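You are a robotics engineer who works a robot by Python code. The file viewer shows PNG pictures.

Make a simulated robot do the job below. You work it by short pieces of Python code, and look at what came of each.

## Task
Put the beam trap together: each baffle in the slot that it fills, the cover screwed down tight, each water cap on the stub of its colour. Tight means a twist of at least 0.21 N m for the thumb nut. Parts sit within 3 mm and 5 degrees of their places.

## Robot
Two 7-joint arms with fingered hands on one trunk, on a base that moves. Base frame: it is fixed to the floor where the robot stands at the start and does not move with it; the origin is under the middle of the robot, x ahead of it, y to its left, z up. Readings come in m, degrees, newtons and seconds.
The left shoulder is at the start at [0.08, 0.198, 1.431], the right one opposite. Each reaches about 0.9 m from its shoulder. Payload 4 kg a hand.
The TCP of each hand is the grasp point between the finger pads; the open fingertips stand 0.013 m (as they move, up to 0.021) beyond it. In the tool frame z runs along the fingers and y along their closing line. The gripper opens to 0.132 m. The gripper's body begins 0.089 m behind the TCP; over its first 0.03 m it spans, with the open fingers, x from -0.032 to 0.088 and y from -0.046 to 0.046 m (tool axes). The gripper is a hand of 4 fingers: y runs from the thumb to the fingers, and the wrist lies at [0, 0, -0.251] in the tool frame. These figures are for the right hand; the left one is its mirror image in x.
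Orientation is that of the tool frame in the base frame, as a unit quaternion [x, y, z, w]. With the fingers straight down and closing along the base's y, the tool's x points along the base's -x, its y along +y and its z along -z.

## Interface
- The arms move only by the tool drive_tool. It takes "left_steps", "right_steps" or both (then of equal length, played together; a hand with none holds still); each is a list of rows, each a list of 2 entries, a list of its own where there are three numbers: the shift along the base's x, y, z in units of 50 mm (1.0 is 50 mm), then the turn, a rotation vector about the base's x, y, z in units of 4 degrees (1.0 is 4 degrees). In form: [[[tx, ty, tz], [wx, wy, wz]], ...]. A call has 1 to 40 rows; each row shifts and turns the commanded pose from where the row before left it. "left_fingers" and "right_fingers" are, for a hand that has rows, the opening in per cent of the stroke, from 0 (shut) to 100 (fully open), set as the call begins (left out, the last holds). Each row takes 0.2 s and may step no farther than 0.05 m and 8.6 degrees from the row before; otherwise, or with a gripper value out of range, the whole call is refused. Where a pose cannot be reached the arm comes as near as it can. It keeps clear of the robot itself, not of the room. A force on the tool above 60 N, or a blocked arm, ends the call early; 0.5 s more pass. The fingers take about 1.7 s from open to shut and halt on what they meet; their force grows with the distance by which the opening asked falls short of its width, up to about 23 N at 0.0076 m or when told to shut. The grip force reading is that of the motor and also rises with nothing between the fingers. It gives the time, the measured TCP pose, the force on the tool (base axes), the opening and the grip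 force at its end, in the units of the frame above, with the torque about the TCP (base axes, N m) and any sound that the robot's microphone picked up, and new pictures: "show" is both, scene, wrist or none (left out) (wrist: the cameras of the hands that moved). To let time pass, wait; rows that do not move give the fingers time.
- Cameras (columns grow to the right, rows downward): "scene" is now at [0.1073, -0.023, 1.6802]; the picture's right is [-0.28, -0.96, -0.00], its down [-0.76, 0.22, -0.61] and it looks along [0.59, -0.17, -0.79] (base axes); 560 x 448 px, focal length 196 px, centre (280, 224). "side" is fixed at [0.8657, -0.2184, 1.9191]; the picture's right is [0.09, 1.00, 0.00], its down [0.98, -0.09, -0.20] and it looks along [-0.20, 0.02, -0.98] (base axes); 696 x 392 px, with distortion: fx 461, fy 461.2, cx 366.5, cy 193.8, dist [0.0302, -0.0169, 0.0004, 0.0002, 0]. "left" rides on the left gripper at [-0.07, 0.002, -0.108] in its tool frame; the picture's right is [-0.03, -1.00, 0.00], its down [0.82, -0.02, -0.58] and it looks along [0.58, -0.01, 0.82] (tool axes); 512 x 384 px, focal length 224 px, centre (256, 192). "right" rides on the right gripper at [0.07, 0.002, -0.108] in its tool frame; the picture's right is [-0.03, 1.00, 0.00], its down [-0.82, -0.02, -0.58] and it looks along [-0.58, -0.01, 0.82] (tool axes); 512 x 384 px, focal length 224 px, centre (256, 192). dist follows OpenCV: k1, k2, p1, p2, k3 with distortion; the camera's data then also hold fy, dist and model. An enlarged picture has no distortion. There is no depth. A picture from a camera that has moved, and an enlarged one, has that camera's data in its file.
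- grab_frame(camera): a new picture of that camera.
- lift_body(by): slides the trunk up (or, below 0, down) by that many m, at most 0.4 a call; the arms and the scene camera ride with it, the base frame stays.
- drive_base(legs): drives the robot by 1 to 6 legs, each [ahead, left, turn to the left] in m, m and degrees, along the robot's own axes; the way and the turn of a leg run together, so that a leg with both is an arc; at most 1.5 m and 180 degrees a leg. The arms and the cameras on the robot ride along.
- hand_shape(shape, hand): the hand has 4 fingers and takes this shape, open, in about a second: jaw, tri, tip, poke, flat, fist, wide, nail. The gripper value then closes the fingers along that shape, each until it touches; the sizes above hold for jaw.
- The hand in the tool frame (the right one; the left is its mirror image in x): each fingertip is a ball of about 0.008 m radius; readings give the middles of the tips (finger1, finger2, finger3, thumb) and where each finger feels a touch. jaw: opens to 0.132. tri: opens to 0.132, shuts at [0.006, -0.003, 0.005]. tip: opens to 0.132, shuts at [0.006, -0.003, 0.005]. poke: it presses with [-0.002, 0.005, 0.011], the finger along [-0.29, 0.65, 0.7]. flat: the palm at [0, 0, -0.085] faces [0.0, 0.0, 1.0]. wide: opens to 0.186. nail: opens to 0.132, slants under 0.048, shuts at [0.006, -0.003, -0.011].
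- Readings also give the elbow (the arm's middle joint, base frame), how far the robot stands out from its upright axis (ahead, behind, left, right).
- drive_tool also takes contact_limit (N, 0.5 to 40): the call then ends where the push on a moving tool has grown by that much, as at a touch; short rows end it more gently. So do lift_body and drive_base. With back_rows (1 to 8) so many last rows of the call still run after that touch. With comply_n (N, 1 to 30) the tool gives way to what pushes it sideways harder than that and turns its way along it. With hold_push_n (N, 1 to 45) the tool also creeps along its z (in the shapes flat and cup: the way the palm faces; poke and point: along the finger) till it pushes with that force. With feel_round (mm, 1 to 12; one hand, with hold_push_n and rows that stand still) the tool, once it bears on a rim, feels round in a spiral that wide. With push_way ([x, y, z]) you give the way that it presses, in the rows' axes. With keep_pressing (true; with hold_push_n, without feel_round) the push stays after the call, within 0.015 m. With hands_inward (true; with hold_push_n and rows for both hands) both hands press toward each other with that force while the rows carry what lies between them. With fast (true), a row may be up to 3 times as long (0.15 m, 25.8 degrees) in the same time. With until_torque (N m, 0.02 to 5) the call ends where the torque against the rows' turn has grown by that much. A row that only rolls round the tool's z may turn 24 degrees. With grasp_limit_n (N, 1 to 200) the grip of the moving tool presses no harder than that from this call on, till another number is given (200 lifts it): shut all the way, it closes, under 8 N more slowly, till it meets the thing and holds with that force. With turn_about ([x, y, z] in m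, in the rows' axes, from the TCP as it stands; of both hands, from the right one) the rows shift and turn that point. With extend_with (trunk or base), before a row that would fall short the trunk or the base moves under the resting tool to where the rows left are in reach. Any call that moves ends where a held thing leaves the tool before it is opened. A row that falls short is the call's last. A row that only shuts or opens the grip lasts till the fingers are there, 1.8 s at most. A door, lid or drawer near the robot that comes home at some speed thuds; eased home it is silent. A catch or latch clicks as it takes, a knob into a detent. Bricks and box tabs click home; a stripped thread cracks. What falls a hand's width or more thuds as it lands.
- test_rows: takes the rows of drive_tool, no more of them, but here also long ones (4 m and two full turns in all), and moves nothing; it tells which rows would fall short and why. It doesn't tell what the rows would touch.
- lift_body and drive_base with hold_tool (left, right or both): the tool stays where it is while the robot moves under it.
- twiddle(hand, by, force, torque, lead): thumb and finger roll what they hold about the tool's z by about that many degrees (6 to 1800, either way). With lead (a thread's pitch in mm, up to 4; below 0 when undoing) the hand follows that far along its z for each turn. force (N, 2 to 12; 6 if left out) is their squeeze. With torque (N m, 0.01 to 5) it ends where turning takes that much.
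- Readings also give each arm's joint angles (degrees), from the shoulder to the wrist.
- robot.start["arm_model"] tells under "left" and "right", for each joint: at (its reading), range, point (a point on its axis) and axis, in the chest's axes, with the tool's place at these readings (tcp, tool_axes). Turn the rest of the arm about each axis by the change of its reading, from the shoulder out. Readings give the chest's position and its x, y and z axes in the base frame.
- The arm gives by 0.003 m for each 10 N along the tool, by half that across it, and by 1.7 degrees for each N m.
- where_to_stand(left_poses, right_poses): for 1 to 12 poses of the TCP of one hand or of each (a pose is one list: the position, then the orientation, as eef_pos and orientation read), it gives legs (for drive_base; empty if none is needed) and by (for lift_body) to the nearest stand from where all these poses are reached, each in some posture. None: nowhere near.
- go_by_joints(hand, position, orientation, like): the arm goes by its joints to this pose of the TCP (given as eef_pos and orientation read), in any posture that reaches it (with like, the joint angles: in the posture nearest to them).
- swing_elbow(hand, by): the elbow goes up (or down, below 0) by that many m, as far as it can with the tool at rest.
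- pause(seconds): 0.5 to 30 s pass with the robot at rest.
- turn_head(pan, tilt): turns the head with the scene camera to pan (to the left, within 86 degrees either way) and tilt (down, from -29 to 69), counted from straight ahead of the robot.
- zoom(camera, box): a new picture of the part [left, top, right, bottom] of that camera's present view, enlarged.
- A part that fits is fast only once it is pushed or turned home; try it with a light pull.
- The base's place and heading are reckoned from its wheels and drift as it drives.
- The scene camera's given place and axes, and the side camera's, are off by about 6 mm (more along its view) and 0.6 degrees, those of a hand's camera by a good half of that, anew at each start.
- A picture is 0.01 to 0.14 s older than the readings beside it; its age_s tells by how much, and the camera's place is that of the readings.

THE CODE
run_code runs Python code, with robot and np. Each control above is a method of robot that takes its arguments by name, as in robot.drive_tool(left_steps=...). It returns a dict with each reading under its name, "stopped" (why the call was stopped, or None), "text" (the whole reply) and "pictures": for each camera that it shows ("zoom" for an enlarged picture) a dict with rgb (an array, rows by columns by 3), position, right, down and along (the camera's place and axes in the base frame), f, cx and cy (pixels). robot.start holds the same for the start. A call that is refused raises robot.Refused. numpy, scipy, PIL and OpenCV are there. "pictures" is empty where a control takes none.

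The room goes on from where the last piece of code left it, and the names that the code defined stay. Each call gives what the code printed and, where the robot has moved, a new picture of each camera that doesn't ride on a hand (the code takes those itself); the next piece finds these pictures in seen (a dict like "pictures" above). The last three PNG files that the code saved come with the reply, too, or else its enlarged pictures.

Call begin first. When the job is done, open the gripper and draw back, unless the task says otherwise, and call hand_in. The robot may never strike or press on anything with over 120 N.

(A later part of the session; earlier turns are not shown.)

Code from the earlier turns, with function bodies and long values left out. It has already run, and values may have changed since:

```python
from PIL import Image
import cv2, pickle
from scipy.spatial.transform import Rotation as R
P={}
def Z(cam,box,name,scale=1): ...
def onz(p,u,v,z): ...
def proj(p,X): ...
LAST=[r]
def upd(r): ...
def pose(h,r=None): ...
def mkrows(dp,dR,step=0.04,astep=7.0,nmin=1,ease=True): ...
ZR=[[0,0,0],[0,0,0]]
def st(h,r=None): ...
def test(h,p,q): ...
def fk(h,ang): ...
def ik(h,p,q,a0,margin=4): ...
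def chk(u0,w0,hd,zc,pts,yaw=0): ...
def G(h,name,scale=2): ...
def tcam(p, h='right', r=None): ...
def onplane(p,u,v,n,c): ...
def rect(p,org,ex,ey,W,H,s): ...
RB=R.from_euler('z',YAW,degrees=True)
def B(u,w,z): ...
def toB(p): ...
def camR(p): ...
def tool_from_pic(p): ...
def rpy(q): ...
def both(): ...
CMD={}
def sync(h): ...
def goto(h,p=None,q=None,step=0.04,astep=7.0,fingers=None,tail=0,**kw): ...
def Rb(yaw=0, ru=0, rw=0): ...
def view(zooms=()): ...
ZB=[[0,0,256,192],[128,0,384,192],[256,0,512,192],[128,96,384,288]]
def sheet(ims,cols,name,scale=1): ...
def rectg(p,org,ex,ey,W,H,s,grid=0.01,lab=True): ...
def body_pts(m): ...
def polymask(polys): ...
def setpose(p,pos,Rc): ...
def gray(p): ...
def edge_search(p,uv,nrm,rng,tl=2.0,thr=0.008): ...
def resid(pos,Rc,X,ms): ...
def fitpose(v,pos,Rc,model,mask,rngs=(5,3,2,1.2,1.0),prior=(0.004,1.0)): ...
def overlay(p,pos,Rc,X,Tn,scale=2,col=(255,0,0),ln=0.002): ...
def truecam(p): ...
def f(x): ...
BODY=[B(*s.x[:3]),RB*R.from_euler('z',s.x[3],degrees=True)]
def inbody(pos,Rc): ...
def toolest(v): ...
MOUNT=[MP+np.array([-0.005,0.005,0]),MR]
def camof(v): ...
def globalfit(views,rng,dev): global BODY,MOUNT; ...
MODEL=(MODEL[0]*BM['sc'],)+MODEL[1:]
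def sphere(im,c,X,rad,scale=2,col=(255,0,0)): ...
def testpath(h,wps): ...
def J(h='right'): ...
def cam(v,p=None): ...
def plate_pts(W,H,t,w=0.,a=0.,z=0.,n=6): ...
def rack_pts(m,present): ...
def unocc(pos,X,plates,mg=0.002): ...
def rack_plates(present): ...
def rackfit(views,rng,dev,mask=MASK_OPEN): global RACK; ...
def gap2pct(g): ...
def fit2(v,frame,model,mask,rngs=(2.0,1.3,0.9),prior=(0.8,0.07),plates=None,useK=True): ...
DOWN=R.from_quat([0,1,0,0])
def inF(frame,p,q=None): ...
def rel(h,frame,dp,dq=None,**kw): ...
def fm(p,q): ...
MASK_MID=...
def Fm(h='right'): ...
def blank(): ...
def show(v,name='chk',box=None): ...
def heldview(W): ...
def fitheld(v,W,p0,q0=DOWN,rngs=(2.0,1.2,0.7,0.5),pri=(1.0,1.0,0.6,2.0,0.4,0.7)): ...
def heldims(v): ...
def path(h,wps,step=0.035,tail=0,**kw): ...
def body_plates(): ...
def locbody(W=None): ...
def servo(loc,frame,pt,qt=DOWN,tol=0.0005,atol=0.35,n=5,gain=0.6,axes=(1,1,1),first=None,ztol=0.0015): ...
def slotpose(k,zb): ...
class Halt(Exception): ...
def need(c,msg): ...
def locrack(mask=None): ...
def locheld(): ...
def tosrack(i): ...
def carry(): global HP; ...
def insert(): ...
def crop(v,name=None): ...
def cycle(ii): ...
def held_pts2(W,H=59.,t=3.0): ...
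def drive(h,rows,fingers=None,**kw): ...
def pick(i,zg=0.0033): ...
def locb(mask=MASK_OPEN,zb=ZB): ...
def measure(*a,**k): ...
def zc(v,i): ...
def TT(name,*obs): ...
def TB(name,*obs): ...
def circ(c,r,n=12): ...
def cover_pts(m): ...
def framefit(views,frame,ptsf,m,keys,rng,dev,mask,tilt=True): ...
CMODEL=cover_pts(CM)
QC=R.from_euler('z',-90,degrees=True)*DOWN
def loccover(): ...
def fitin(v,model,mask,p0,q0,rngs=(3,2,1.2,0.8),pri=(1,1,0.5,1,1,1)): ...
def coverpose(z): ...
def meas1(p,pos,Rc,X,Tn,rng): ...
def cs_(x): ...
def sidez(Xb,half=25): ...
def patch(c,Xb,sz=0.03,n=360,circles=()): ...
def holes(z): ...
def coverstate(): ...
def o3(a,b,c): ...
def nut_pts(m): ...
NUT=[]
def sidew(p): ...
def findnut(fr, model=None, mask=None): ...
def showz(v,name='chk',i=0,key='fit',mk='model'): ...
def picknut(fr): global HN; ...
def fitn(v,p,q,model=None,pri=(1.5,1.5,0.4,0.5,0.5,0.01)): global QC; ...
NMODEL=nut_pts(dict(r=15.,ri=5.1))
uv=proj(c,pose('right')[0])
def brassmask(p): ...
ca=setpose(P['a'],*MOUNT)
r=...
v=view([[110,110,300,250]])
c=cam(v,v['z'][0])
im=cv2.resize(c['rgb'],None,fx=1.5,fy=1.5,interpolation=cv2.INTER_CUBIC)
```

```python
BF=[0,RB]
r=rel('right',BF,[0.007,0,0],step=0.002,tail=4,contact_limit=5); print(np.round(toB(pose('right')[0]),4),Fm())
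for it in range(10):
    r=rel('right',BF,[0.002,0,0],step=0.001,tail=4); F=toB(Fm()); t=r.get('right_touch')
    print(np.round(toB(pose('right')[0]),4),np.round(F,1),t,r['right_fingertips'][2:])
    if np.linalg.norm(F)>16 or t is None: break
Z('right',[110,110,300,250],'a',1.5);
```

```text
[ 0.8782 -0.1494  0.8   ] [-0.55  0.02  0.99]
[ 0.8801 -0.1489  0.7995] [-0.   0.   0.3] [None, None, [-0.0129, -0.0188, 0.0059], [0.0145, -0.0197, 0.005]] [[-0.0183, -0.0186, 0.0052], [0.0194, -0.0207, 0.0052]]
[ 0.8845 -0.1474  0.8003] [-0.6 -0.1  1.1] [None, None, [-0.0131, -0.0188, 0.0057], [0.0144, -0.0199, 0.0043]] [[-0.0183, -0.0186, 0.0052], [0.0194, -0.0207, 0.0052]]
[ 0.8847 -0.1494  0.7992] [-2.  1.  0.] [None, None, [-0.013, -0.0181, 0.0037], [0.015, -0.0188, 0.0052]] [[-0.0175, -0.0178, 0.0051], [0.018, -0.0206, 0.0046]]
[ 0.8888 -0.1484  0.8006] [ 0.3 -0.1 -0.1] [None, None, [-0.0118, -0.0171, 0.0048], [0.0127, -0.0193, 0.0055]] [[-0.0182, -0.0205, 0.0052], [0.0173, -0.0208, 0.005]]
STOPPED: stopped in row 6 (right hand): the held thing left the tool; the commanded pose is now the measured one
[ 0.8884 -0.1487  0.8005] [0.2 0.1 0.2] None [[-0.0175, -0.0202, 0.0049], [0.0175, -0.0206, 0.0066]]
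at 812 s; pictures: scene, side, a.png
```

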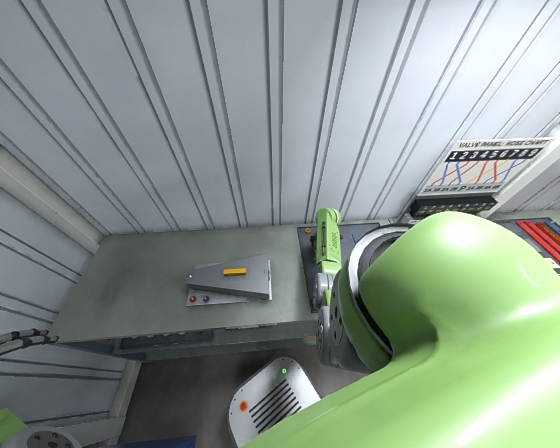

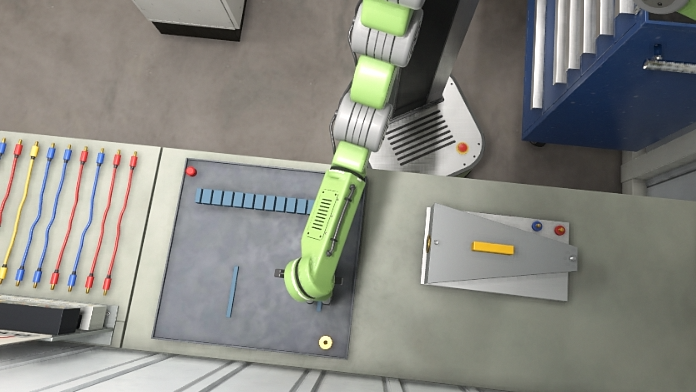

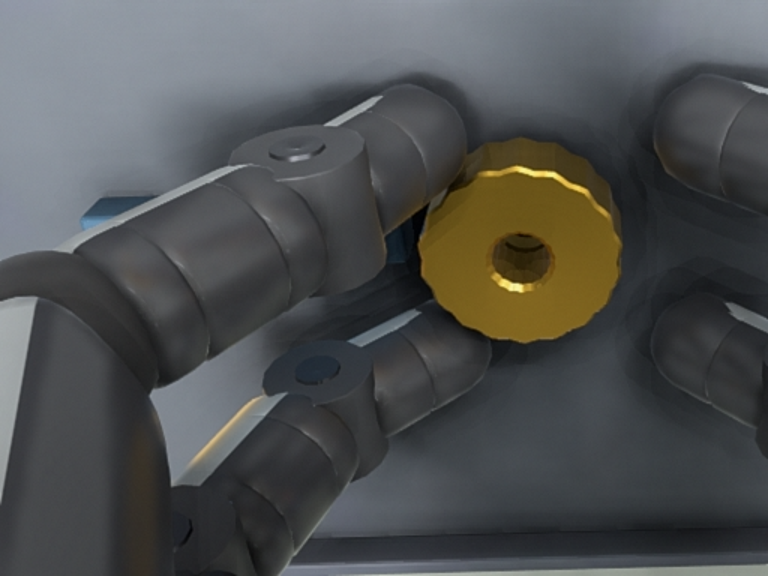

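```python
rel('right',BF,[0,0,0.0012],tail=2); r=rel('right',BF,[-0.022,0,0],step=0.002,tail=2,contact_limit=3); r=rel('right',BF,[0.005,0,0],step=0.002,tail=3); print(r.get('right_touch'))
pn=toB(pose('right')[0]); r=rel('right',BF,[0,0,0.03],step=0.006,tail=4); print(Fm(),r.get('right_touch'))
fr=NUT[0]; fr[0]=B(pn[0]+0.002,pn[1]-0.002,0.7997)
XO=0.018   # the near pair lies this far towards the camera
goto('right',*inF(fr,[XO,0,0.035]),fingers=gap2pct(42),tail=3)
MASK_NUT=MASK_MID.copy(); ZN=[[192,70,320,166],[200,90,296,162]]
p,q,v=findnut(fr); p,q,v=findnut(fr); showz(v,'a')
```

```text
None
[-0.14  0.08 -0.43] None
nut [ 874.9 -148.6  799.7] tool [15.3 -1.1 35.3] [-0.25 -0.16  0.14] 47 0.18 F [ 0.14 -0.06 -0.32]
nut [ 874.9 -148.6  799.7] tool [15.3 -1.1 35.3] [-0.25 -0.16  0.14] 47 0.18 F [ 0.14 -0.06 -0.32]
at 824 s; pictures: scene, side, a.png
```

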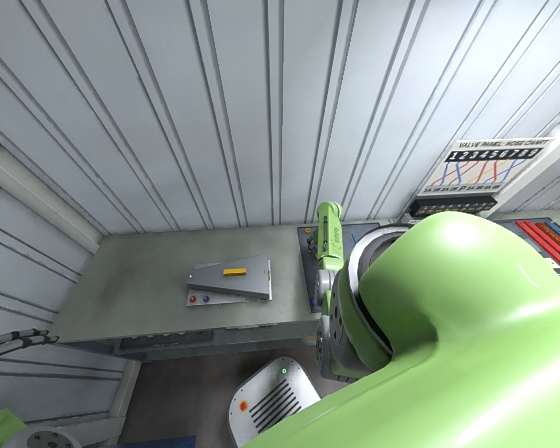

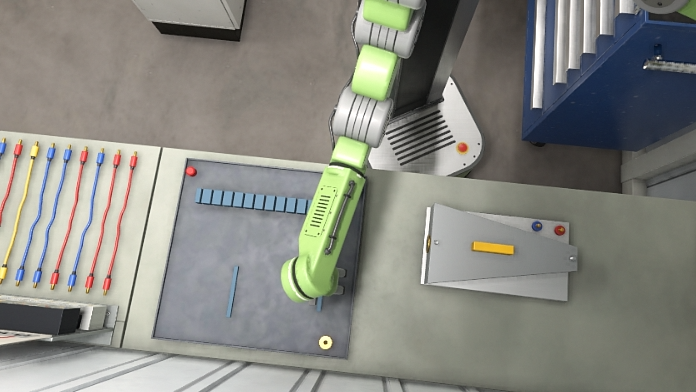

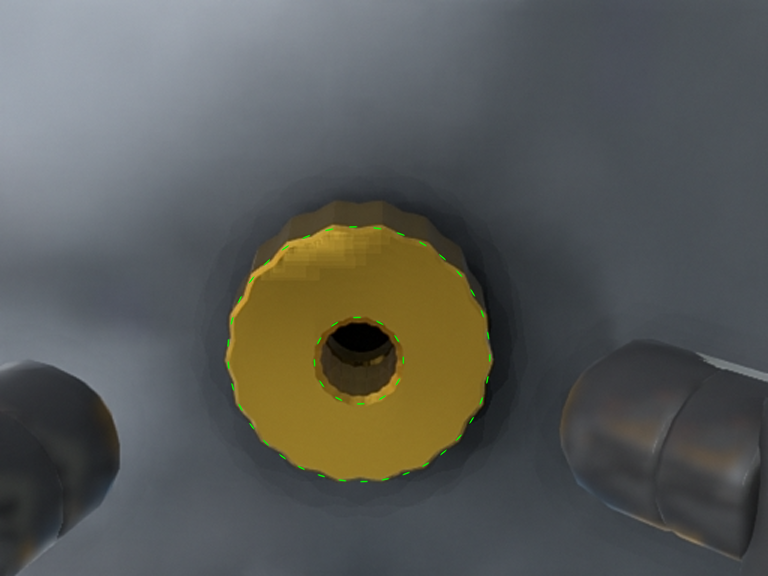

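```python
def picknut(fr,yaw=0,force=7):
    global HN
    fr[1]=RB*R.from_euler('z',yaw,degrees=True)
    goto('right',*inF(fr,[XO,0,0.022]),step=0.01,fingers=gap2pct(39),tail=3)
    p,q,v=servo(lambda:findnut(fr),fr,[XO,0.0003,0.019],tol=0.0007,n=4,ztol=0.003)
    r=rel('right',fr,[0.4*(XO-p[0]),-0.4*p[1],0.004-p[2]],step=0.002,tail=4,contact_limit=4); p,q,v=findnut(fr); need(not r['stopped'],'touch')
    p,q,v=servo(lambda:findnut(fr),fr,[XO,0.0003,0.0012],tol=0.0005,n=4,ztol=0.0008,first=(p,q,v),atol=0.6)
    print(LAST[0].get('right_touch'))
    drive('right',[ZR],fingers=0,grasp_limit_n=force); r=drive('right',[ZR]*6); st('right'); print(r.get('right_touch'),r['right_fingertips']); p,q,v=findnut(fr)
    rel('right',fr,[0,0,0.005],step=0.002); r=rel('right',fr,[0,0,0.015],step=0.005,tail=5); print(Fm(),r['right_finger_gap'],r.get('right_touch'))
    v=view(ZN); HN=fitn(v,p,q,pri=(1.5,1.5,0.4,1.5,3,0.01)); showz(v,'a',0,'hfit','hmodel'); G('right','b',1.5)
picknut(fr,65)
```

```text
nut [ 874.3 -148.7  799.7] tool [17.4  0.  23.1] [ 0.1  -0.05 -0.2 ] 48 0.17 F [-0.24 -0.06 -0.06]
nut [ 874.1 -148.7  799.7] tool [18.2  0.3 18.1] [ 0.08  0.06 -0.33] 48 0.13 F [ 0.2  -0.08 -0.17]
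nut [ 874.2 -149.9  799.7] tool [19.4  0.7  4.4] [ 0.1  -0.04 -0.31] 47 0.17 F [ 0.28 -0.12  0.27]
nut [ 873.5 -149.   799.7] tool [18.1  0.5  3.9] [ 0.11 -0.04 -0.33] 46 0.11 F [ 0.14  0.42 -0.12]
nut [ 874.8 -148.3  799.7] tool [17.4  0.4  1.6] [ 0.15  0.   -0.25] 46 0.15 F [ 0.1  -0.1  -0.13]
nut [ 874.8 -148.9  799.7] tool [17.6  0.7  1.1] [ 0.11 -0.01 -0.3 ] 46 0.17 F [ 0.06 -0.07 -0.02]
None
right t 836.5 p [ 0.8397 -0.3021  0.8011] rpy [ 0.2  -0.1  53.49] F [0.1, 0.2, 0.1] M [0.01, 0.0, 0.04] gap 0.0146 gf 6.6 stop None
[[0.017, 0.0167, 0.005], None, None, [0.017, -0.012, 0.006]] [[0.0186, 0.0218, 0.0052], [-0.0185, 0.0057, 0.0034], [-0.0179, -0.0058, 0.0038], [0.0191, -0.0191, 0.0054]]
nut [ 872.4 -147.1  799.7] tool [17.  -2.2  0.9] [ 0.11 -0.02 -0.3 ] 47 0.23 F [ 0.24 -0.07 -0.01]
[ 0.13 -0.13 -0.85] 0.0153 [[0.0166, 0.0167, 0.0055], None, None, [0.0173, -0.0134, 0.005]]
in hand [16.9 -2.3  0.9] [ 0.57  0.45 -0.3 ] 46 0.2
at 840 s; pictures: scene, side, a.png, b.png
```

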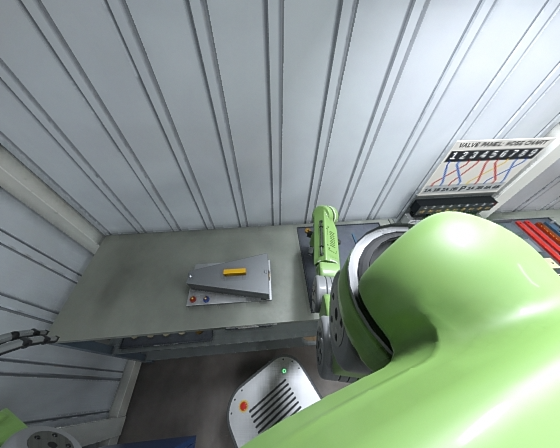

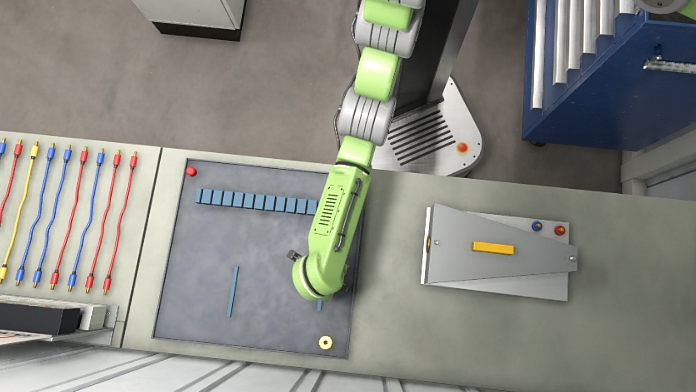

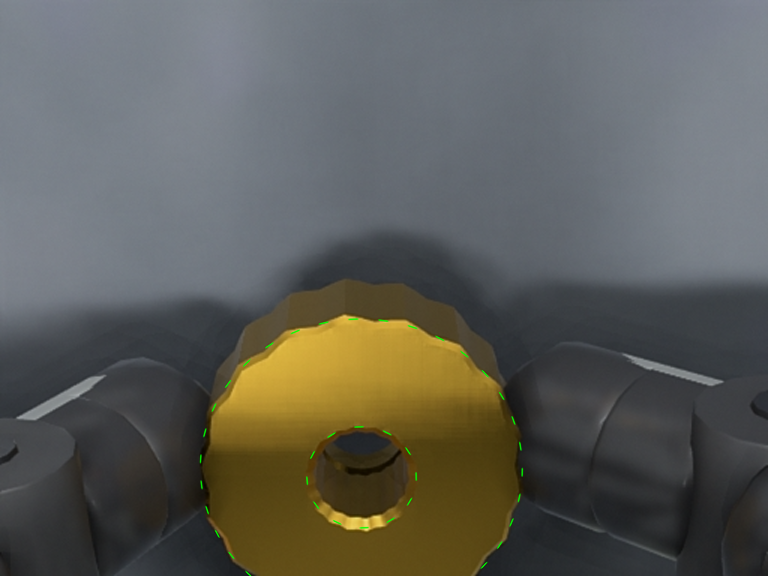

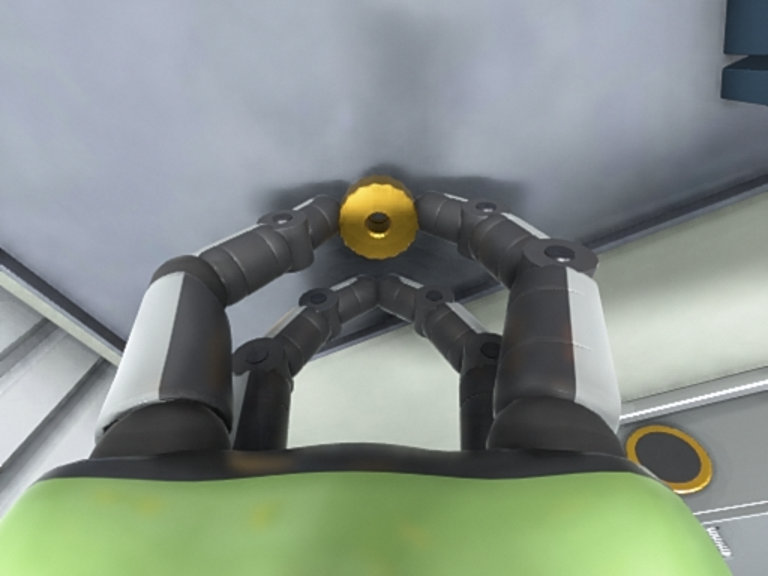

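```python
def nutpose(s,z,yaw):   # nut's top centre at (0,s,z) of the body
    q=R.from_euler('z',yaw,degrees=True); return inF(BODY,np.array([0,s,z])+q.apply(HN[0]),q*DOWN)
def yawof(q): return (q*DOWN.inv()).as_euler('xyz',degrees=True)[2]
CT=(np.r_[CMODEL[0][:-24]+[0,0,0.005],MODEL[0][MODEL[2]=='plate']],np.r_[CMODEL[1][:-24],MODEL[1][MODEL[2]=='plate']],None)
CT=(CT[0],CT[1],np.array(['e']*len(CT[0])))
MASK_HN=polymask([[(115,610),(200,345),(340,270),(440,225),(570,225),(680,255),(800,325),(845,610)],[(0,590),(1024,590),(1024,768),(0,768)]])
def locnut():
    v=view(ZB); p,q=fit2(v,BODY,CT,MASK_HN,useK=False,prior=(0.5,0.07),rngs=(1.6,1.1))
    pn=p-(q*DOWN.inv()).apply(HN[0]); e=(q*DOWN.inv()).as_euler('xyz',degrees=True); v['yaw']=e[2]
    print('nut top',np.round((pn-[0,SS,0])*1000,1),np.round(e,1),v['q'],'F',Fm(),'M',LAST[0]['right_moment'],'j7',LAST[0]['right_joint angles'][6]); return pn,q,v
SS=-0.154; Y0=130
pb=toB(CMD['right'][0]); pt,qt=nutpose(SS,0.06,Y0)
wps=[(B(pb[0],pb[1],0.89),CMD['right'][1]),(B(0.86,0.0,0.915),Rb(100)),(B(0.83,0.07,0.915),qt),(pt,qt)]
print(testpath('right',wps))
r=path('right',wps,step=0.02); J(); need(not r['stopped'],'x')
goto('right',*nutpose(SS,0.040,Y0),step=0.006,tail=3)
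v=view(ZN); HN=fitn(v,HN[0],DOWN,pri=(1.5,1.5,0.3,1.5,3,0.01))
QY=R.from_euler('z',Y0,degrees=True)*DOWN
p,q,v=servo(locnut,BODY,[0,SS,0.038],QY,tol=0.0006,atol=0.6); show(v)
c=sidez([0,SS,0.02]); Image.fromarray(c['rgb']).save('b.png')
```

```text
every row is in reach
right 
[0.7729 0.121  0.9137] [1.7, -25.1, 61.9, 71.7, 53.4, -139.0, -137.9] 1.3662
in hand [17.  -1.4  1.2] [ 0.03 -1.75 -0.  ] 48 0.2
nut top [-1.  -0.2 39.8] [ -0.   -0.1 130. ] (33, 0.07, array([ 0.7, -0.1,  0.3])) F [ 0.16 -0.14 -0.65] M [0.03, 0.0, -0.02] j7 -141.0
nut top [-0.5  0.7 39.1] [ -0.1  -0.1 130. ] (34, 0.09, array([ 0.9, -0.4,  0.3])) F [ 0.16 -0.11 -0.68] M [0.01, 0.0, 0.02] j7 -141.1
nut top [-0.9  0.5 38.5] [ -0.   -0.1 130.1] (33, 0.11, array([ 0.7, -0.3,  0.2])) F [ 0.01 -0.17 -0.64] M [-0.04, 0.03, 0.01] j7 -141.2
nut top [ 0.6 -0.7 37.9] [ -0.   -0.1 130. ] (32, 0.09, array([ 0.8, -0. ,  0.3])) F [ 0.   -0.03 -0.72] M [0.02, 0.01, 0.01] j7 -141.6
nut top [-0.5  1.9 37.4] [ -0.1  -0.1 130.1] (33, 0.09, array([ 0.7, -0. ,  0.4])) F [-0.08  0.13 -0.58] M [0.01, 0.0, 0.04] j7 -141.3
at 852 s; pictures: scene, side, chk.png, b.png
```

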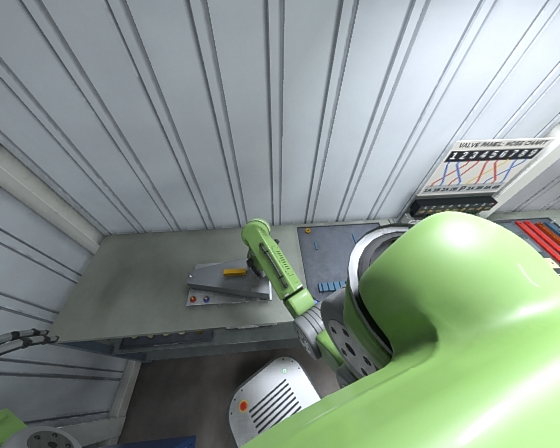

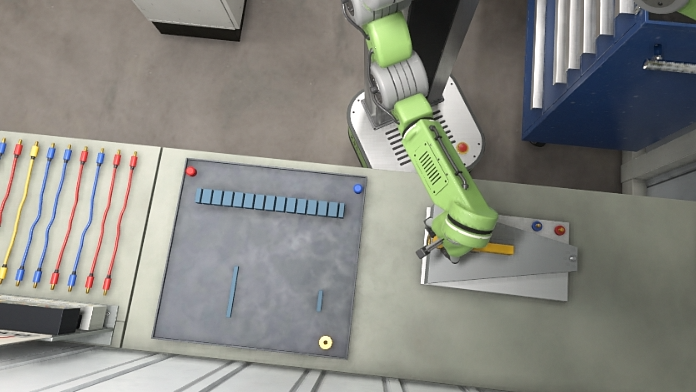

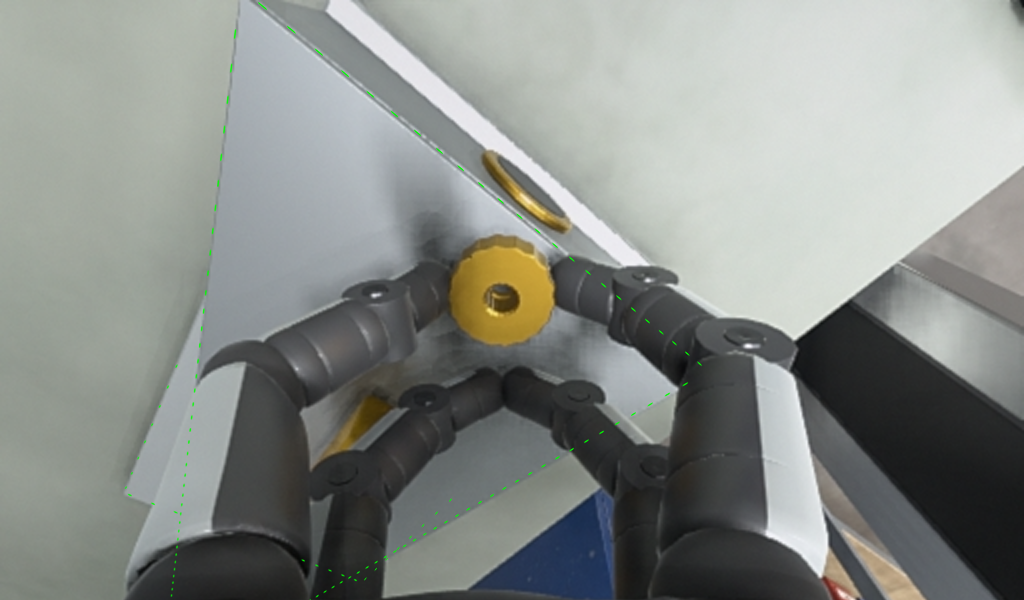

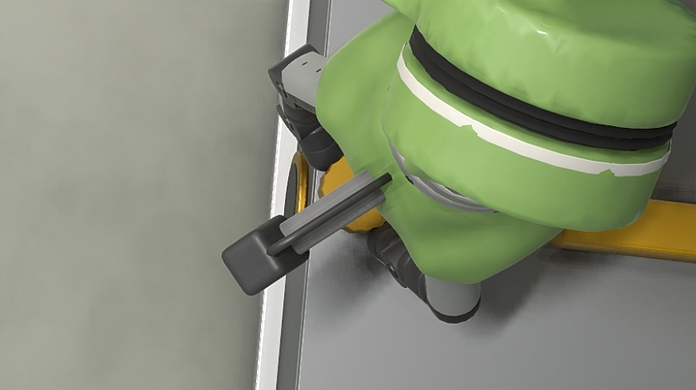

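```python
rel('right',BODY,[0.0003,-0.0007,-0.001],tail=4); p,q,v=locnut()
for it in range(12):
    e=np.array([0.0003,SS])-p[:2]; e=np.where(np.abs(e)>0.0008,e*0.4,0)
    rel('right',BODY,[e[0],e[1],-0.001],tail=4); p,q,v=locnut()
    if Fm()[2]>1.2: break
v=view(ZN); fitn(v,HN[0],DOWN,pri=(1.5,1.5,0.3,1.5,3,0.01)); showz(v,'a',1,'hfit','hmodel')
r=upd(robot.turn_head(pan=-10,tilt=55)); c=r['pictures']['scene']; uv=proj(c,inF(BODY,[0,SS,0.02])[0])
Z('scene',[uv[0]-46,uv[1]-37,uv[0]+46,uv[1]+37],'b',1.5);
```

```text
nut top [-1.7  1.4 36.7] [ -0.1  -0.2 129.9] (21, 0.08, array([0.5, 0.2, 0.2])) F [ 0.09 -0.09 -0.71] M [0.03, 0.05, -0.03] j7 -141.5
nut top [-0.6 -0.5 36.3] [ -0.   -0.1 130. ] (23, 0.03, array([0.3, 0. , 0.2])) F [-0.04  0.21 -0.47] M [0.03, -0.01, 0.0] j7 -141.7
nut top [ 1.5  0.1 34.8] [ -0.   -0.2 130. ] (32, 0.05, array([ 0.2, -0.2,  0.1])) F [-0.49  0.13 -0.5 ] M [0.03, -0.01, -0.04] j7 -142.1
nut top [ 0.1  0.1 34.2] [ -0.1  -0.2 129.9] (21, 0.07, array([0.4, 0.1, 0.1])) F [ 0.17 -0.12 -0.59] M [-0.02, 0.03, 0.01] j7 -142.2
nut top [ 0.6 -0.  32.1] [ -0.1  -0.1 129.9] (21, 0.05, array([ 0.3, -0.2,  0.1])) F [-1.07  0.02  0.59] M [-0.01, -0.01, 0.01] j7 -142.3
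nut top [ 0.6 -0.9 30. ] [ -0.1  -0.2 130. ] (21, 0.05, array([ 0.4, -0.5,  0.1])) F [-0.09 -0.21 -0.86] M [0.02, -0.03, 0.03] j7 -142.7
nut top [ 0.3 -0.8 29.7] [ -0.1  -0.1 130. ] (22, 0.03, array([ 0.2, -0.2, -0. ])) F [-0.03  0.08 -0.93] M [0.0, 0.01, 0.03] j7 -142.8
nut top [ 0.9  0.6 29.8] [ -0.1  -0.1 130. ] (32, 0.07, array([ 0.6, -0. ,  0.3])) F [-0.72 -0.35 -0.4 ] M [0.01, 0.01, -0.02] j7 -142.8
nut top [ 1.6 -0.5 28.8] [  0.   -0.1 129.9] (31, 0.07, array([ 0.3, -0.1,  0.2])) F [-1.11 -0.27 -0.09] M [0.04, 0.05, -0.01] j7 -143.0
nut top [ 0.3 -0.7 27.1] [ -0.1  -0.2 129.9] (20, 0.05, array([0.3, 0.1, 0.1])) F [-0.68 -0.24 -0.41] M [-0.03, -0.01, 0.02] j7 -143.1
nut top [ 0.4 -0.9 26.4] [ -0.1  -0.2 129.9] (20, 0.02, array([ 0.3, -0.3, -0.1])) F [-1.39  0.43 -0.57] M [0.02, 0.02, -0.03] j7 -143.2
nut top [ 0.1  0.5 25.3] [ -0.1  -0.1 129.9] (24, 0.1, array([ 0.4, -0. ,  0.1])) F [-0.82 -1.45  0.5 ] M [0.02, 0.0, -0.01] j7 -143.3
nut top [ 0.1  0.5 25.3] [ -0.1  -0.1 129.9] (24, 0.09, array([ 0.4, -0. ,  0.1])) F [-1.12 -2.03  0.92] M [-0.04, -0.04, -0.01] j7 -143.3
in hand [16.6 -1.7  1.1] [ 0.14 -0.47  0.  ] 48 0.17
at 868 s; pictures: scene, side, a.png, b.png
```

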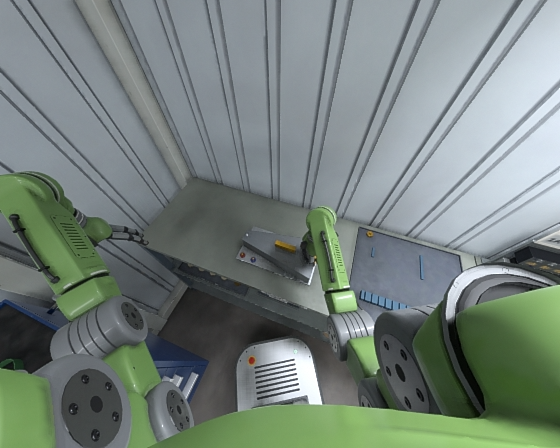

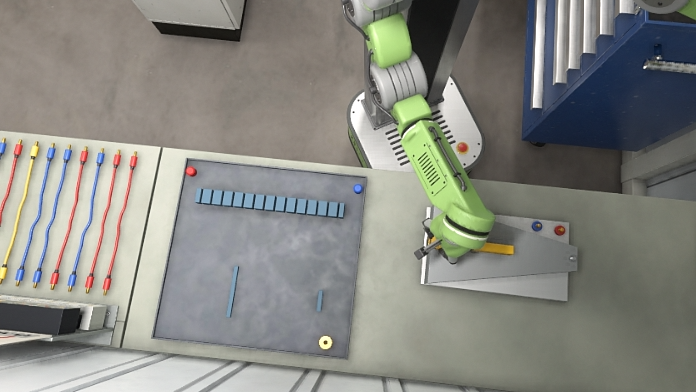

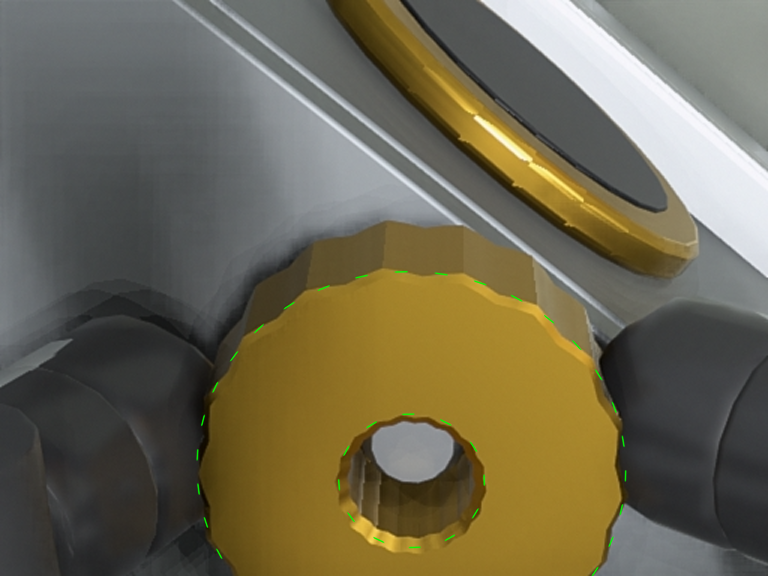

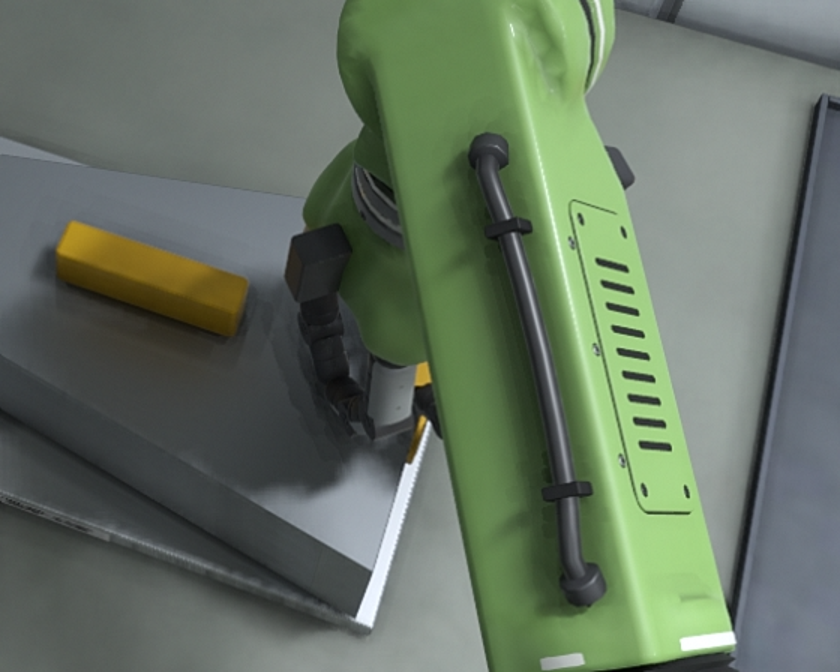

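```python
for it in range(6):
    F=BODY[1].inv().apply(Fm()); e=np.where(np.abs(F[:2])>1.0,np.sign(F[:2])*0.0003,0)
    rel('right',BODY,[e[0],e[1],-0.0007],tail=4); p,q,v=locnut()
    if Fm()[2]>2.0: break
print(LAST[0]['text'].split('right_eef_pos')[1])
v=view(ZN); fitn(v,HN[0],DOWN,pri=(1.5,1.5,0.5,1.5,3,0.01)); showz(v,'a',1,'hfit','hmodel')
```

```text
nut top [ 0.   0.3 24.9] [ -0.2  -0.1 129.9] (24, 0.09, array([0.4, 0. , 0.1])) F [ 0.15 -0.78  2.47] M [-0.04, -0.04, -0.01] j7 -143.5
: [0.7814, -0.0322, 0.8788]
right_orientation: [0.857, -0.515, 0.0, -0.002]
right_wrist_force: [-1.2, -0.9, 2.7]
right_mean force: [0.15, -0.78, 2.47]
right_moment: [-0.04, -0.04, -0.01]
right_finger_gap: 0.0148
right_gripper_force: 7.0
right_shape: tip
right_fingertips: [[0.0186, 0.0218, 0.0052], [-0.0185, 0.0057, 0.0034], [-0.018, -0.0046, 0.0036], [0.0185, -0.019, 0.0065]]
right_touch: [[0.0175, 0.0155, 0.0055], -, -, [0.0172, -0.0125, 0.005]]
right_joint angles: [1.9, -22.9, 55.0, 72.3, 48.0, -131.2, -143.5]
right_elbow: [0.4854, -0.1205, 1.0893]
right joints allow a turn about the tool's z of: [330.0, -30.0]
trunk travel left (down, up): [-0.777, 0.063]
robot x, y, heading: [0.2946, 0.0223, 18.7]
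stands out: [0.533, 0.275, 0.489, 0.304]
chest position: [0.298, 0.0267, 1.3662]
chest axes: [[0.948, 0.3181, -0.0014], [-0.3181, 0.948, -0.0005], [0.0012, 0.0009, 1.0]]
head pan, tilt: [-10.1, 55.0]
stops so far: 3
in hand [16.3 -1.5  1. ] [0.4  0.05 0.  ] 48 0.14
at 869 s; pictures: scene, side, a.png
```

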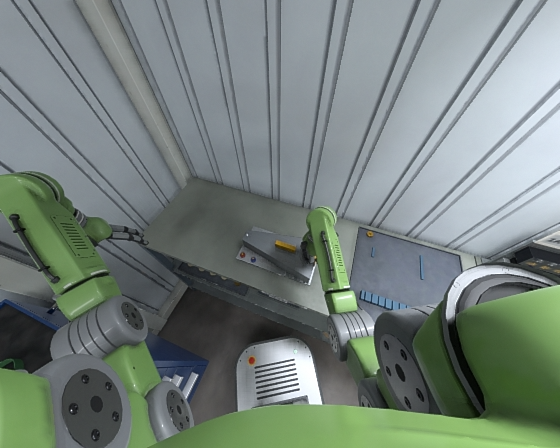

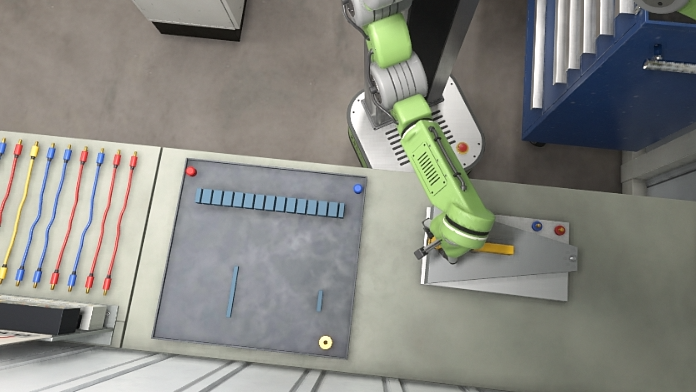

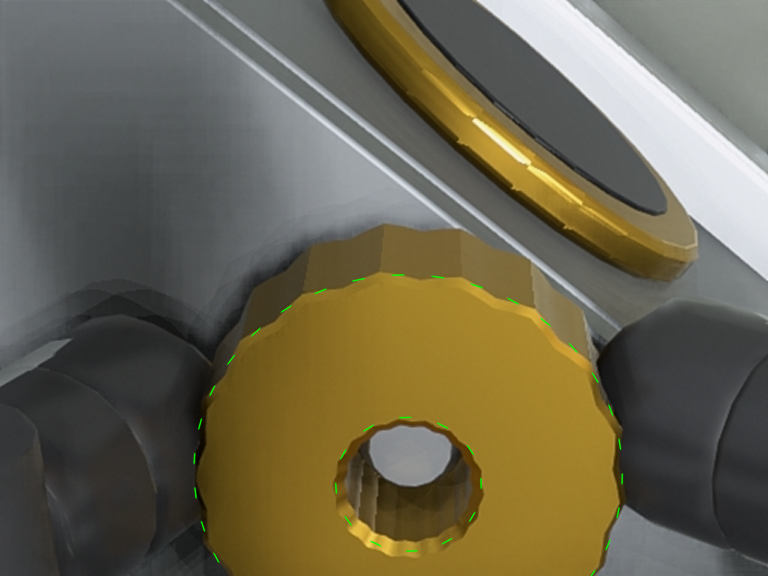

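```python
def pivot():
    q=CMD['right'][1]; d=(q*DOWN.inv()).apply(-HN[0]); d[2]=0; return d
def turn(deg,step=6.0,dz=0.0,tail=3,**kw):
    n=int(np.ceil(abs(deg)/step)); rows=[[[0,0,dz/n/0.05],[0,0,deg/n/4]]]*n+[ZR]*tail
    r=upd(robot.drive_tool(right_steps=rows,turn_about=pivot().tolist(),**kw)); sync('right')
    if r['stopped']: print('STOPPED',r['stopped'])
    return r
def nuttorque():
    r=LAST[0]; return np.array(r['right_moment'])[2]-np.cross(pivot(),Fm())[2]
def extra(r):
    known=('t:','left_','right_','trunk','robot x','stands','chest','head pan','stops so')
    return [l for l in r['text'].split('\n') if not l.startswith(known)]
HN=(np.array([0.0164,-0.0015,0.001]),DOWN)
for it in range(3):
    r=turn(-50,hold_push_n=2.5,until_torque=0.12); p,q,v=locnut(); print(round(nuttorque(),3),extra(r))
    if r['stopped']: break
v=view(ZN); fitn(v,HN[0],DOWN,pri=(1.5,1.5,0.5,1.5,3,0.01)); showz(v,'a',1,'hfit','hmodel')
```

```text
nut top [-0.7  0.9 25.5] [-0.2  0.2 79.9] (14, 0.02, array([ 0. , -0.1, -0. ])) F [-1.83 -0.97  1.78] M [-0.05, 0.02, -0.02] j7 -96.8
-0.001 ["right joints allow a turn about the tool's z of: [280.0, -80.0]"]
nut top [ 1.1  0.6 24.1] [-0.2 -0.  29.9] (32, 0.04, array([ 0. ,  0.2, -0.7])) F [-1.61 -0.62  1.48] M [0.0, 0.03, 0.04] j7 -51.1
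0.036 ["right joints allow a turn about the tool's z of: [230.0, -130.0]"]
nut top [ 0.6  1.7 24.5] [ -0.2   0.  -20. ] (8, 0.07, array([-0.1, -0. , -0.1])) F [-2.33  0.72  1.63] M [0.01, 0.08, 0.04] j7 -5.4
0.026 ["right joints allow a turn about the tool's z of: [180.0, -180.0]"]
in hand [16.3 -1.   0.8] [-0.79  0.74 -0.  ] 48 0.19
at 877 s; pictures: scene, side, a.png
```

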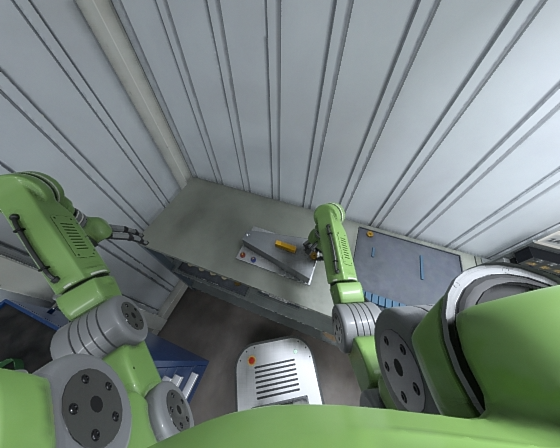

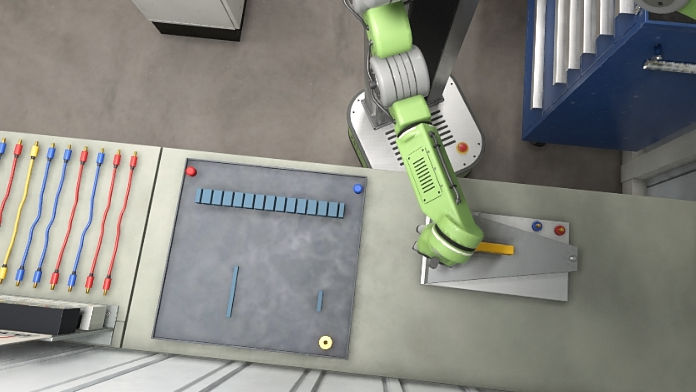

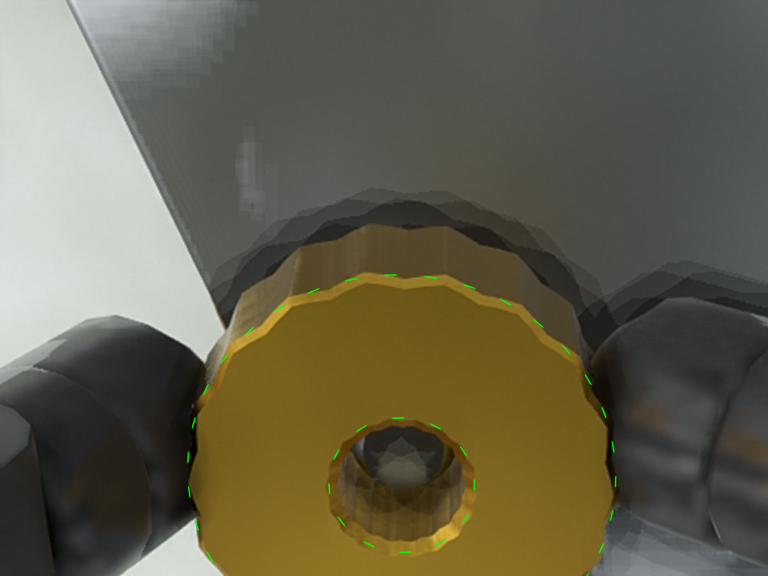

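```python
def recentre(g=0.00025,th=1.2):
    F=Fm().copy(); F[2]=0
    if np.linalg.norm(F)>th: drive('right',mkrows(np.clip(F*g,-0.001,0.001),[0,0,0])+[ZR]*3)
def boreim():
    return robot.zoom(camera='right',box=[208,108,294,172])['pictures']['zoom']['rgb']
BI=[boreim()]
for it in range(3):
    recentre()
    r=turn(-54,hold_push_n=2.5,until_torque=0.12); p,q,v=locnut(); print(round(nuttorque(),3),extra(r),r['right_joint angles'])
    if r['stopped']: break
BI.append(boreim()); sheet(BI,2,'a')
```

```text
nut top [ 0.9  0.8 23.9] [ -0.   -0.  -74.1] (20, 0.06, array([ 0.1, -0.5, -0.1])) F [1.7  0.49 2.25] M [0.03, -0.02, 0.0] j7 45.9
0.028 ["right joints allow a turn about the tool's z of: [130.0, -230.0]"] [6.7, -35.6, 83.5, 45.8, 38.0, -114.8, 45.9]
nut top [ 1.  -0.2 22.9] [  -0.2   -0.1 -128. ] (15, 0.05, array([ 0.6, -0.2, -0.5])) F [ 1.26 -0.61  1.67] M [0.0, -0.02, -0.02] j7 99.0
0.0 ["right joints allow a turn about the tool's z of: [70.0, -290.0]"] [5.3, -41.0, 91.5, 40.0, 35.9, -110.4, 99.0]
nut top [ 1.4  0.1 22.4] [  0.   -0.1 177.9] (15, 0.07, array([ 0.4,  0. , -0.8])) F [ 1.75 -1.7   1.62] M [-0.04, -0.03, -0.01] j7 153.7
0.007 ["right joints allow a turn about the tool's z of: [10.0, -340.0]"] [2.9, -41.8, 96.3, 33.6, 34.1, -107.0, 153.7]
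at 888 s; pictures: scene, side, a.png
```

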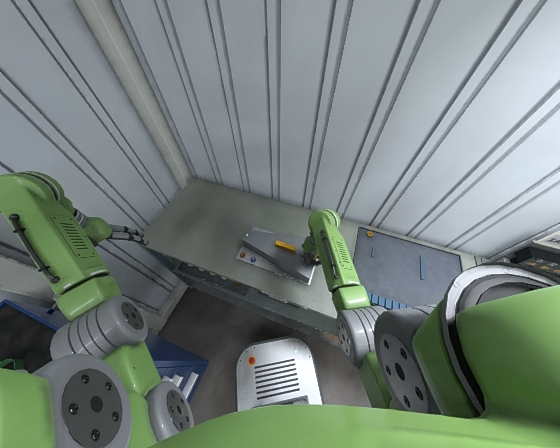

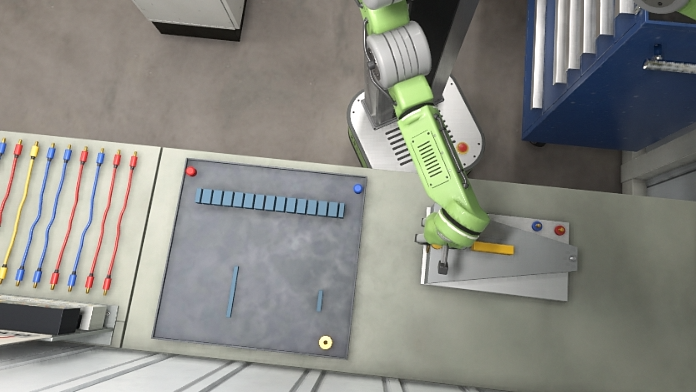

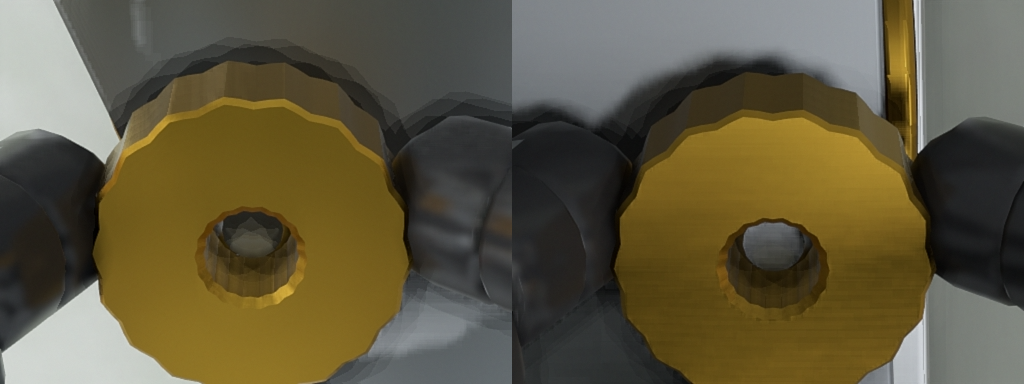

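```python
def nutview():
    # nut relative to the tool, fingers open
    v=view(ZN); a,b=toolest(v); pt=BODY[1].inv().apply(a-BODY[0]); q=BODY[1].inv()*b; Y=R.from_euler('z',yawof(q),degrees=True)
    p0=Y.inv().apply(pt-[0,SS,NZ[0]]); q0=Y.inv()*q
    global QC
    s_=QC; QC=DOWN; p,_=fitin(v,NMODEL,MASK_NUT,p0,q0,rngs=(3,2,1.2,0.8),pri=(2,2,1.0,0.05,0.05,0.01)); QC=s_
    print('  nut top z est',round((pt[2]-p[2])*1000,1),'tool z',round(pt[2]*1000,1)); return p,[BODY[0],BODY[1]*Y],pt,v
def rewind(deg):
    drive('right',[ZR]*3,fingers=gap2pct(39)); rel('right',BODY,[0,0,0.003],tail=1)
    r=turn(deg,step=8.5,tail=3); need(not r['stopped'],'rewind'); print(r['right_joint angles'],Fm())
def regrip(force,zt=0.0017):
    global HN
    for it in range(4):
        p,fy,pt,v=nutview(); e=np.array([0.0175,0.0,0])-p; e[2]=max(NZ[0]+zt,0.0217)-pt[2]
        if np.abs(e[:2]).max()<0.0008 and abs(e[2])<0.0008: break
        if it==3: break
        e=np.sign(e)*np.maximum(np.abs(e)*0.6,np.abs(e)-0.001); rel('right',fy,e,tail=3)
    drive('right',[ZR],fingers=0,grasp_limit_n=force); r=drive('right',[ZR]*7); print('grip',r['right_gripper_force'],Fm(),r.get('right_touch'))
    p,fy,pt,v=nutview(); HN=(p,DOWN); return v
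NZ=[0.0228]
rewind(315); v=regrip(8); showz(v,'a',1,'hfit','hmodel')
```

```text
Traceback (most recent call last):
  File "code67", line 21, in <module>
    rewind(315); v=regrip(8); showz(v,'a',1,'hfit','hmodel')
    ~~~~~~^^^^^
  File "code67", line 10, in rewind
    r=turn(deg,step=8.5,tail=3); need(not r['stopped'],'rewind'); print(r['right_joint angles'],Fm())
  File "code65", line 5, in turn
    r=upd(robot.drive_tool(right_steps=rows,turn_about=pivot().tolist(),**kw)); sync('right')
          ~~~~~~~~~~~~~~~~^^^^^^^^^^^^^^^^^^^^^^^^^^^^^^^^^^^^^^^^^^^^^^^^^^^
Refused: the rows must be a list of 1 to 40 entries
at 890 s; pictures: scene, side
```

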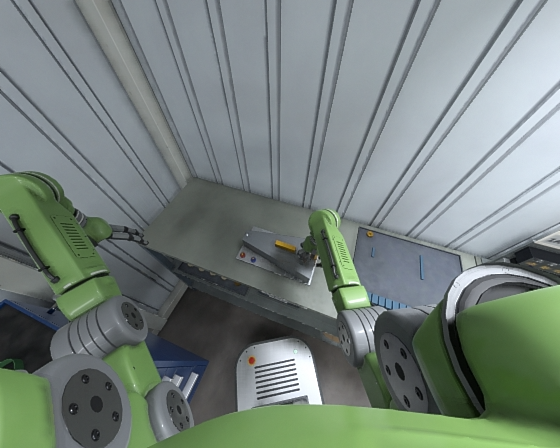

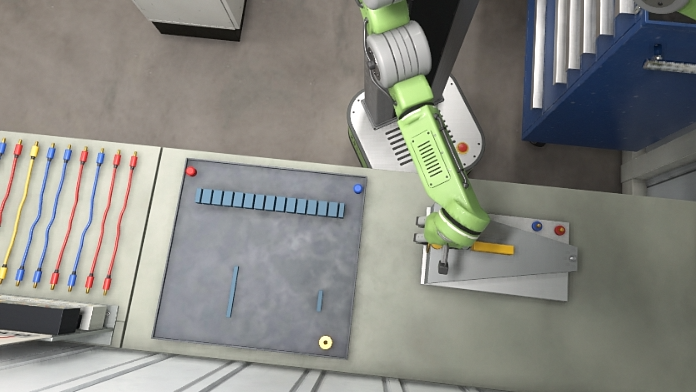

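```python
def back(deg):
    for k in range(2):
        r=turn(deg/2,step=8.5,tail=3*k); need(not r['stopped'],'rewind')
    print(r['right_joint angles'],Fm())
def rewind(deg):
    drive('right',[ZR]*3,fingers=gap2pct(39)); rel('right',BODY,[0,0,0.003],tail=3); back(deg)
upd(robot.pause(seconds=0.5)); sync('right'); nutview()
back(315); v=regrip(8); showz(v,'a',1,'hfit','hmodel')
```

```text
in hand [15.9 -2.4  3.4] [-0.01 -0.25 -0.  ] 46 0.15
  nut top z est 23.0 tool z 26.4
[2.0, -18.4, 46.3, 78.9, 51.2, -135.6, -143.4] [-0.23  0.08  0.16]
in hand [16.  -3.9  3. ] [-0.16 -0.25 -0.  ] 45 0.17
  nut top z est 23.2 tool z 26.2
in hand [17.3 -0.4  2.1] [-0.21 -0.21 -0.  ] 48 0.14
  nut top z est 23.0 tool z 25.1
grip 8.1 [-0.11 -0.14  0.01] [[0.0181, 0.0153, 0.0041], None, None, [0.0167, -0.0138, 0.0034]]
in hand [17.4 -0.5  1.3] [-0.2  -0.22 -0.  ] 48 0.22
  nut top z est 23.6 tool z 24.9
at 903 s; pictures: scene, side, a.png
```

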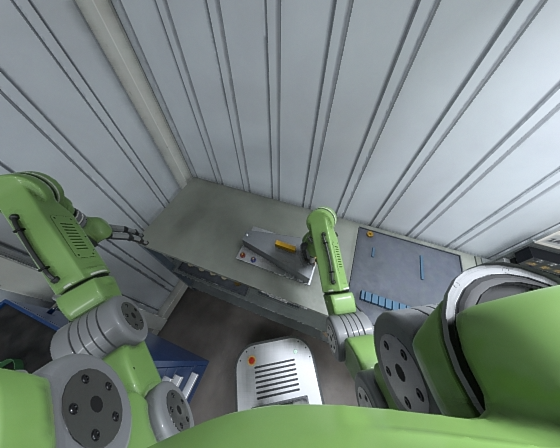

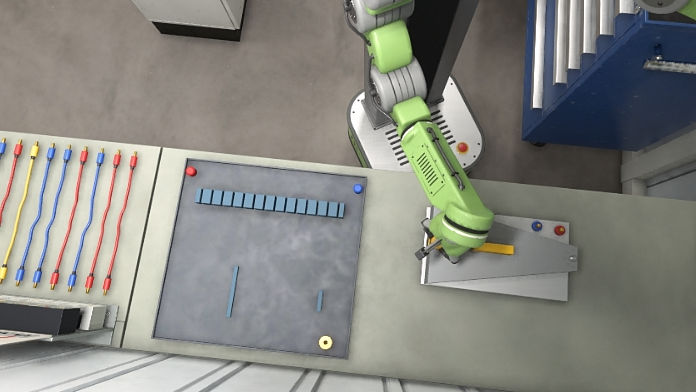

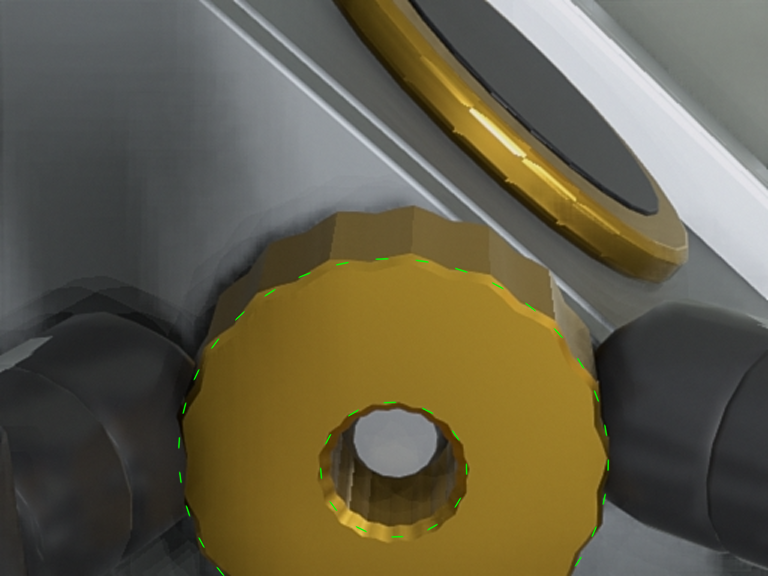

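```python
def stroke(total=312,n=6,tq=0.10,push=2.0):
    for it in range(n):
        recentre()
        r=turn(-total/n,hold_push_n=push,until_torque=tq); a,b=pose('right'); pt=BODY[1].inv().apply(a-BODY[0])
        print('yaw',round(yawof(BODY[1].inv()*b)),'z',round(pt[2]*1000,1),'T',round(nuttorque(),3),'F',np.round(Fm(),1),'j',r['right_joint angles'][1:3],r['right_joint angles'][6],[l for l in extra(r) if 'allow' not in l])
        if r['stopped']: return True
    return False
BI=[boreim()]; hit=stroke(); BI.append(boreim()); sheet(BI,2,'a')
```

```text
yaw 81 z 22.7 T -0.006 F [-0.4 -0.4  2. ] j [-19.7, 53.3] -95.4 []
yaw 29 z 23.7 T 0.042 F [0.9 0.4 1.9] j [-21.3, 60.4] -47.8 []
yaw -23 z 24.3 T 0.019 F [ 1.3 -0.3  1.6] j [-26.4, 68.3] -0.5 []
yaw -75 z 24.9 T 0.051 F [-0.5  1.   1.5] j [-32.6, 77.0] 49.0 []
yaw -127 z 22.7 T 0.063 F [0.1 1.3 1.9] j [-39.0, 85.4] 99.7 []
yaw -179 z 22.6 T 0.025 F [-0.8 -0.1  1.6] j [-41.4, 92.2] 151.8 []
at 922 s; pictures: scene, side, a.png
```

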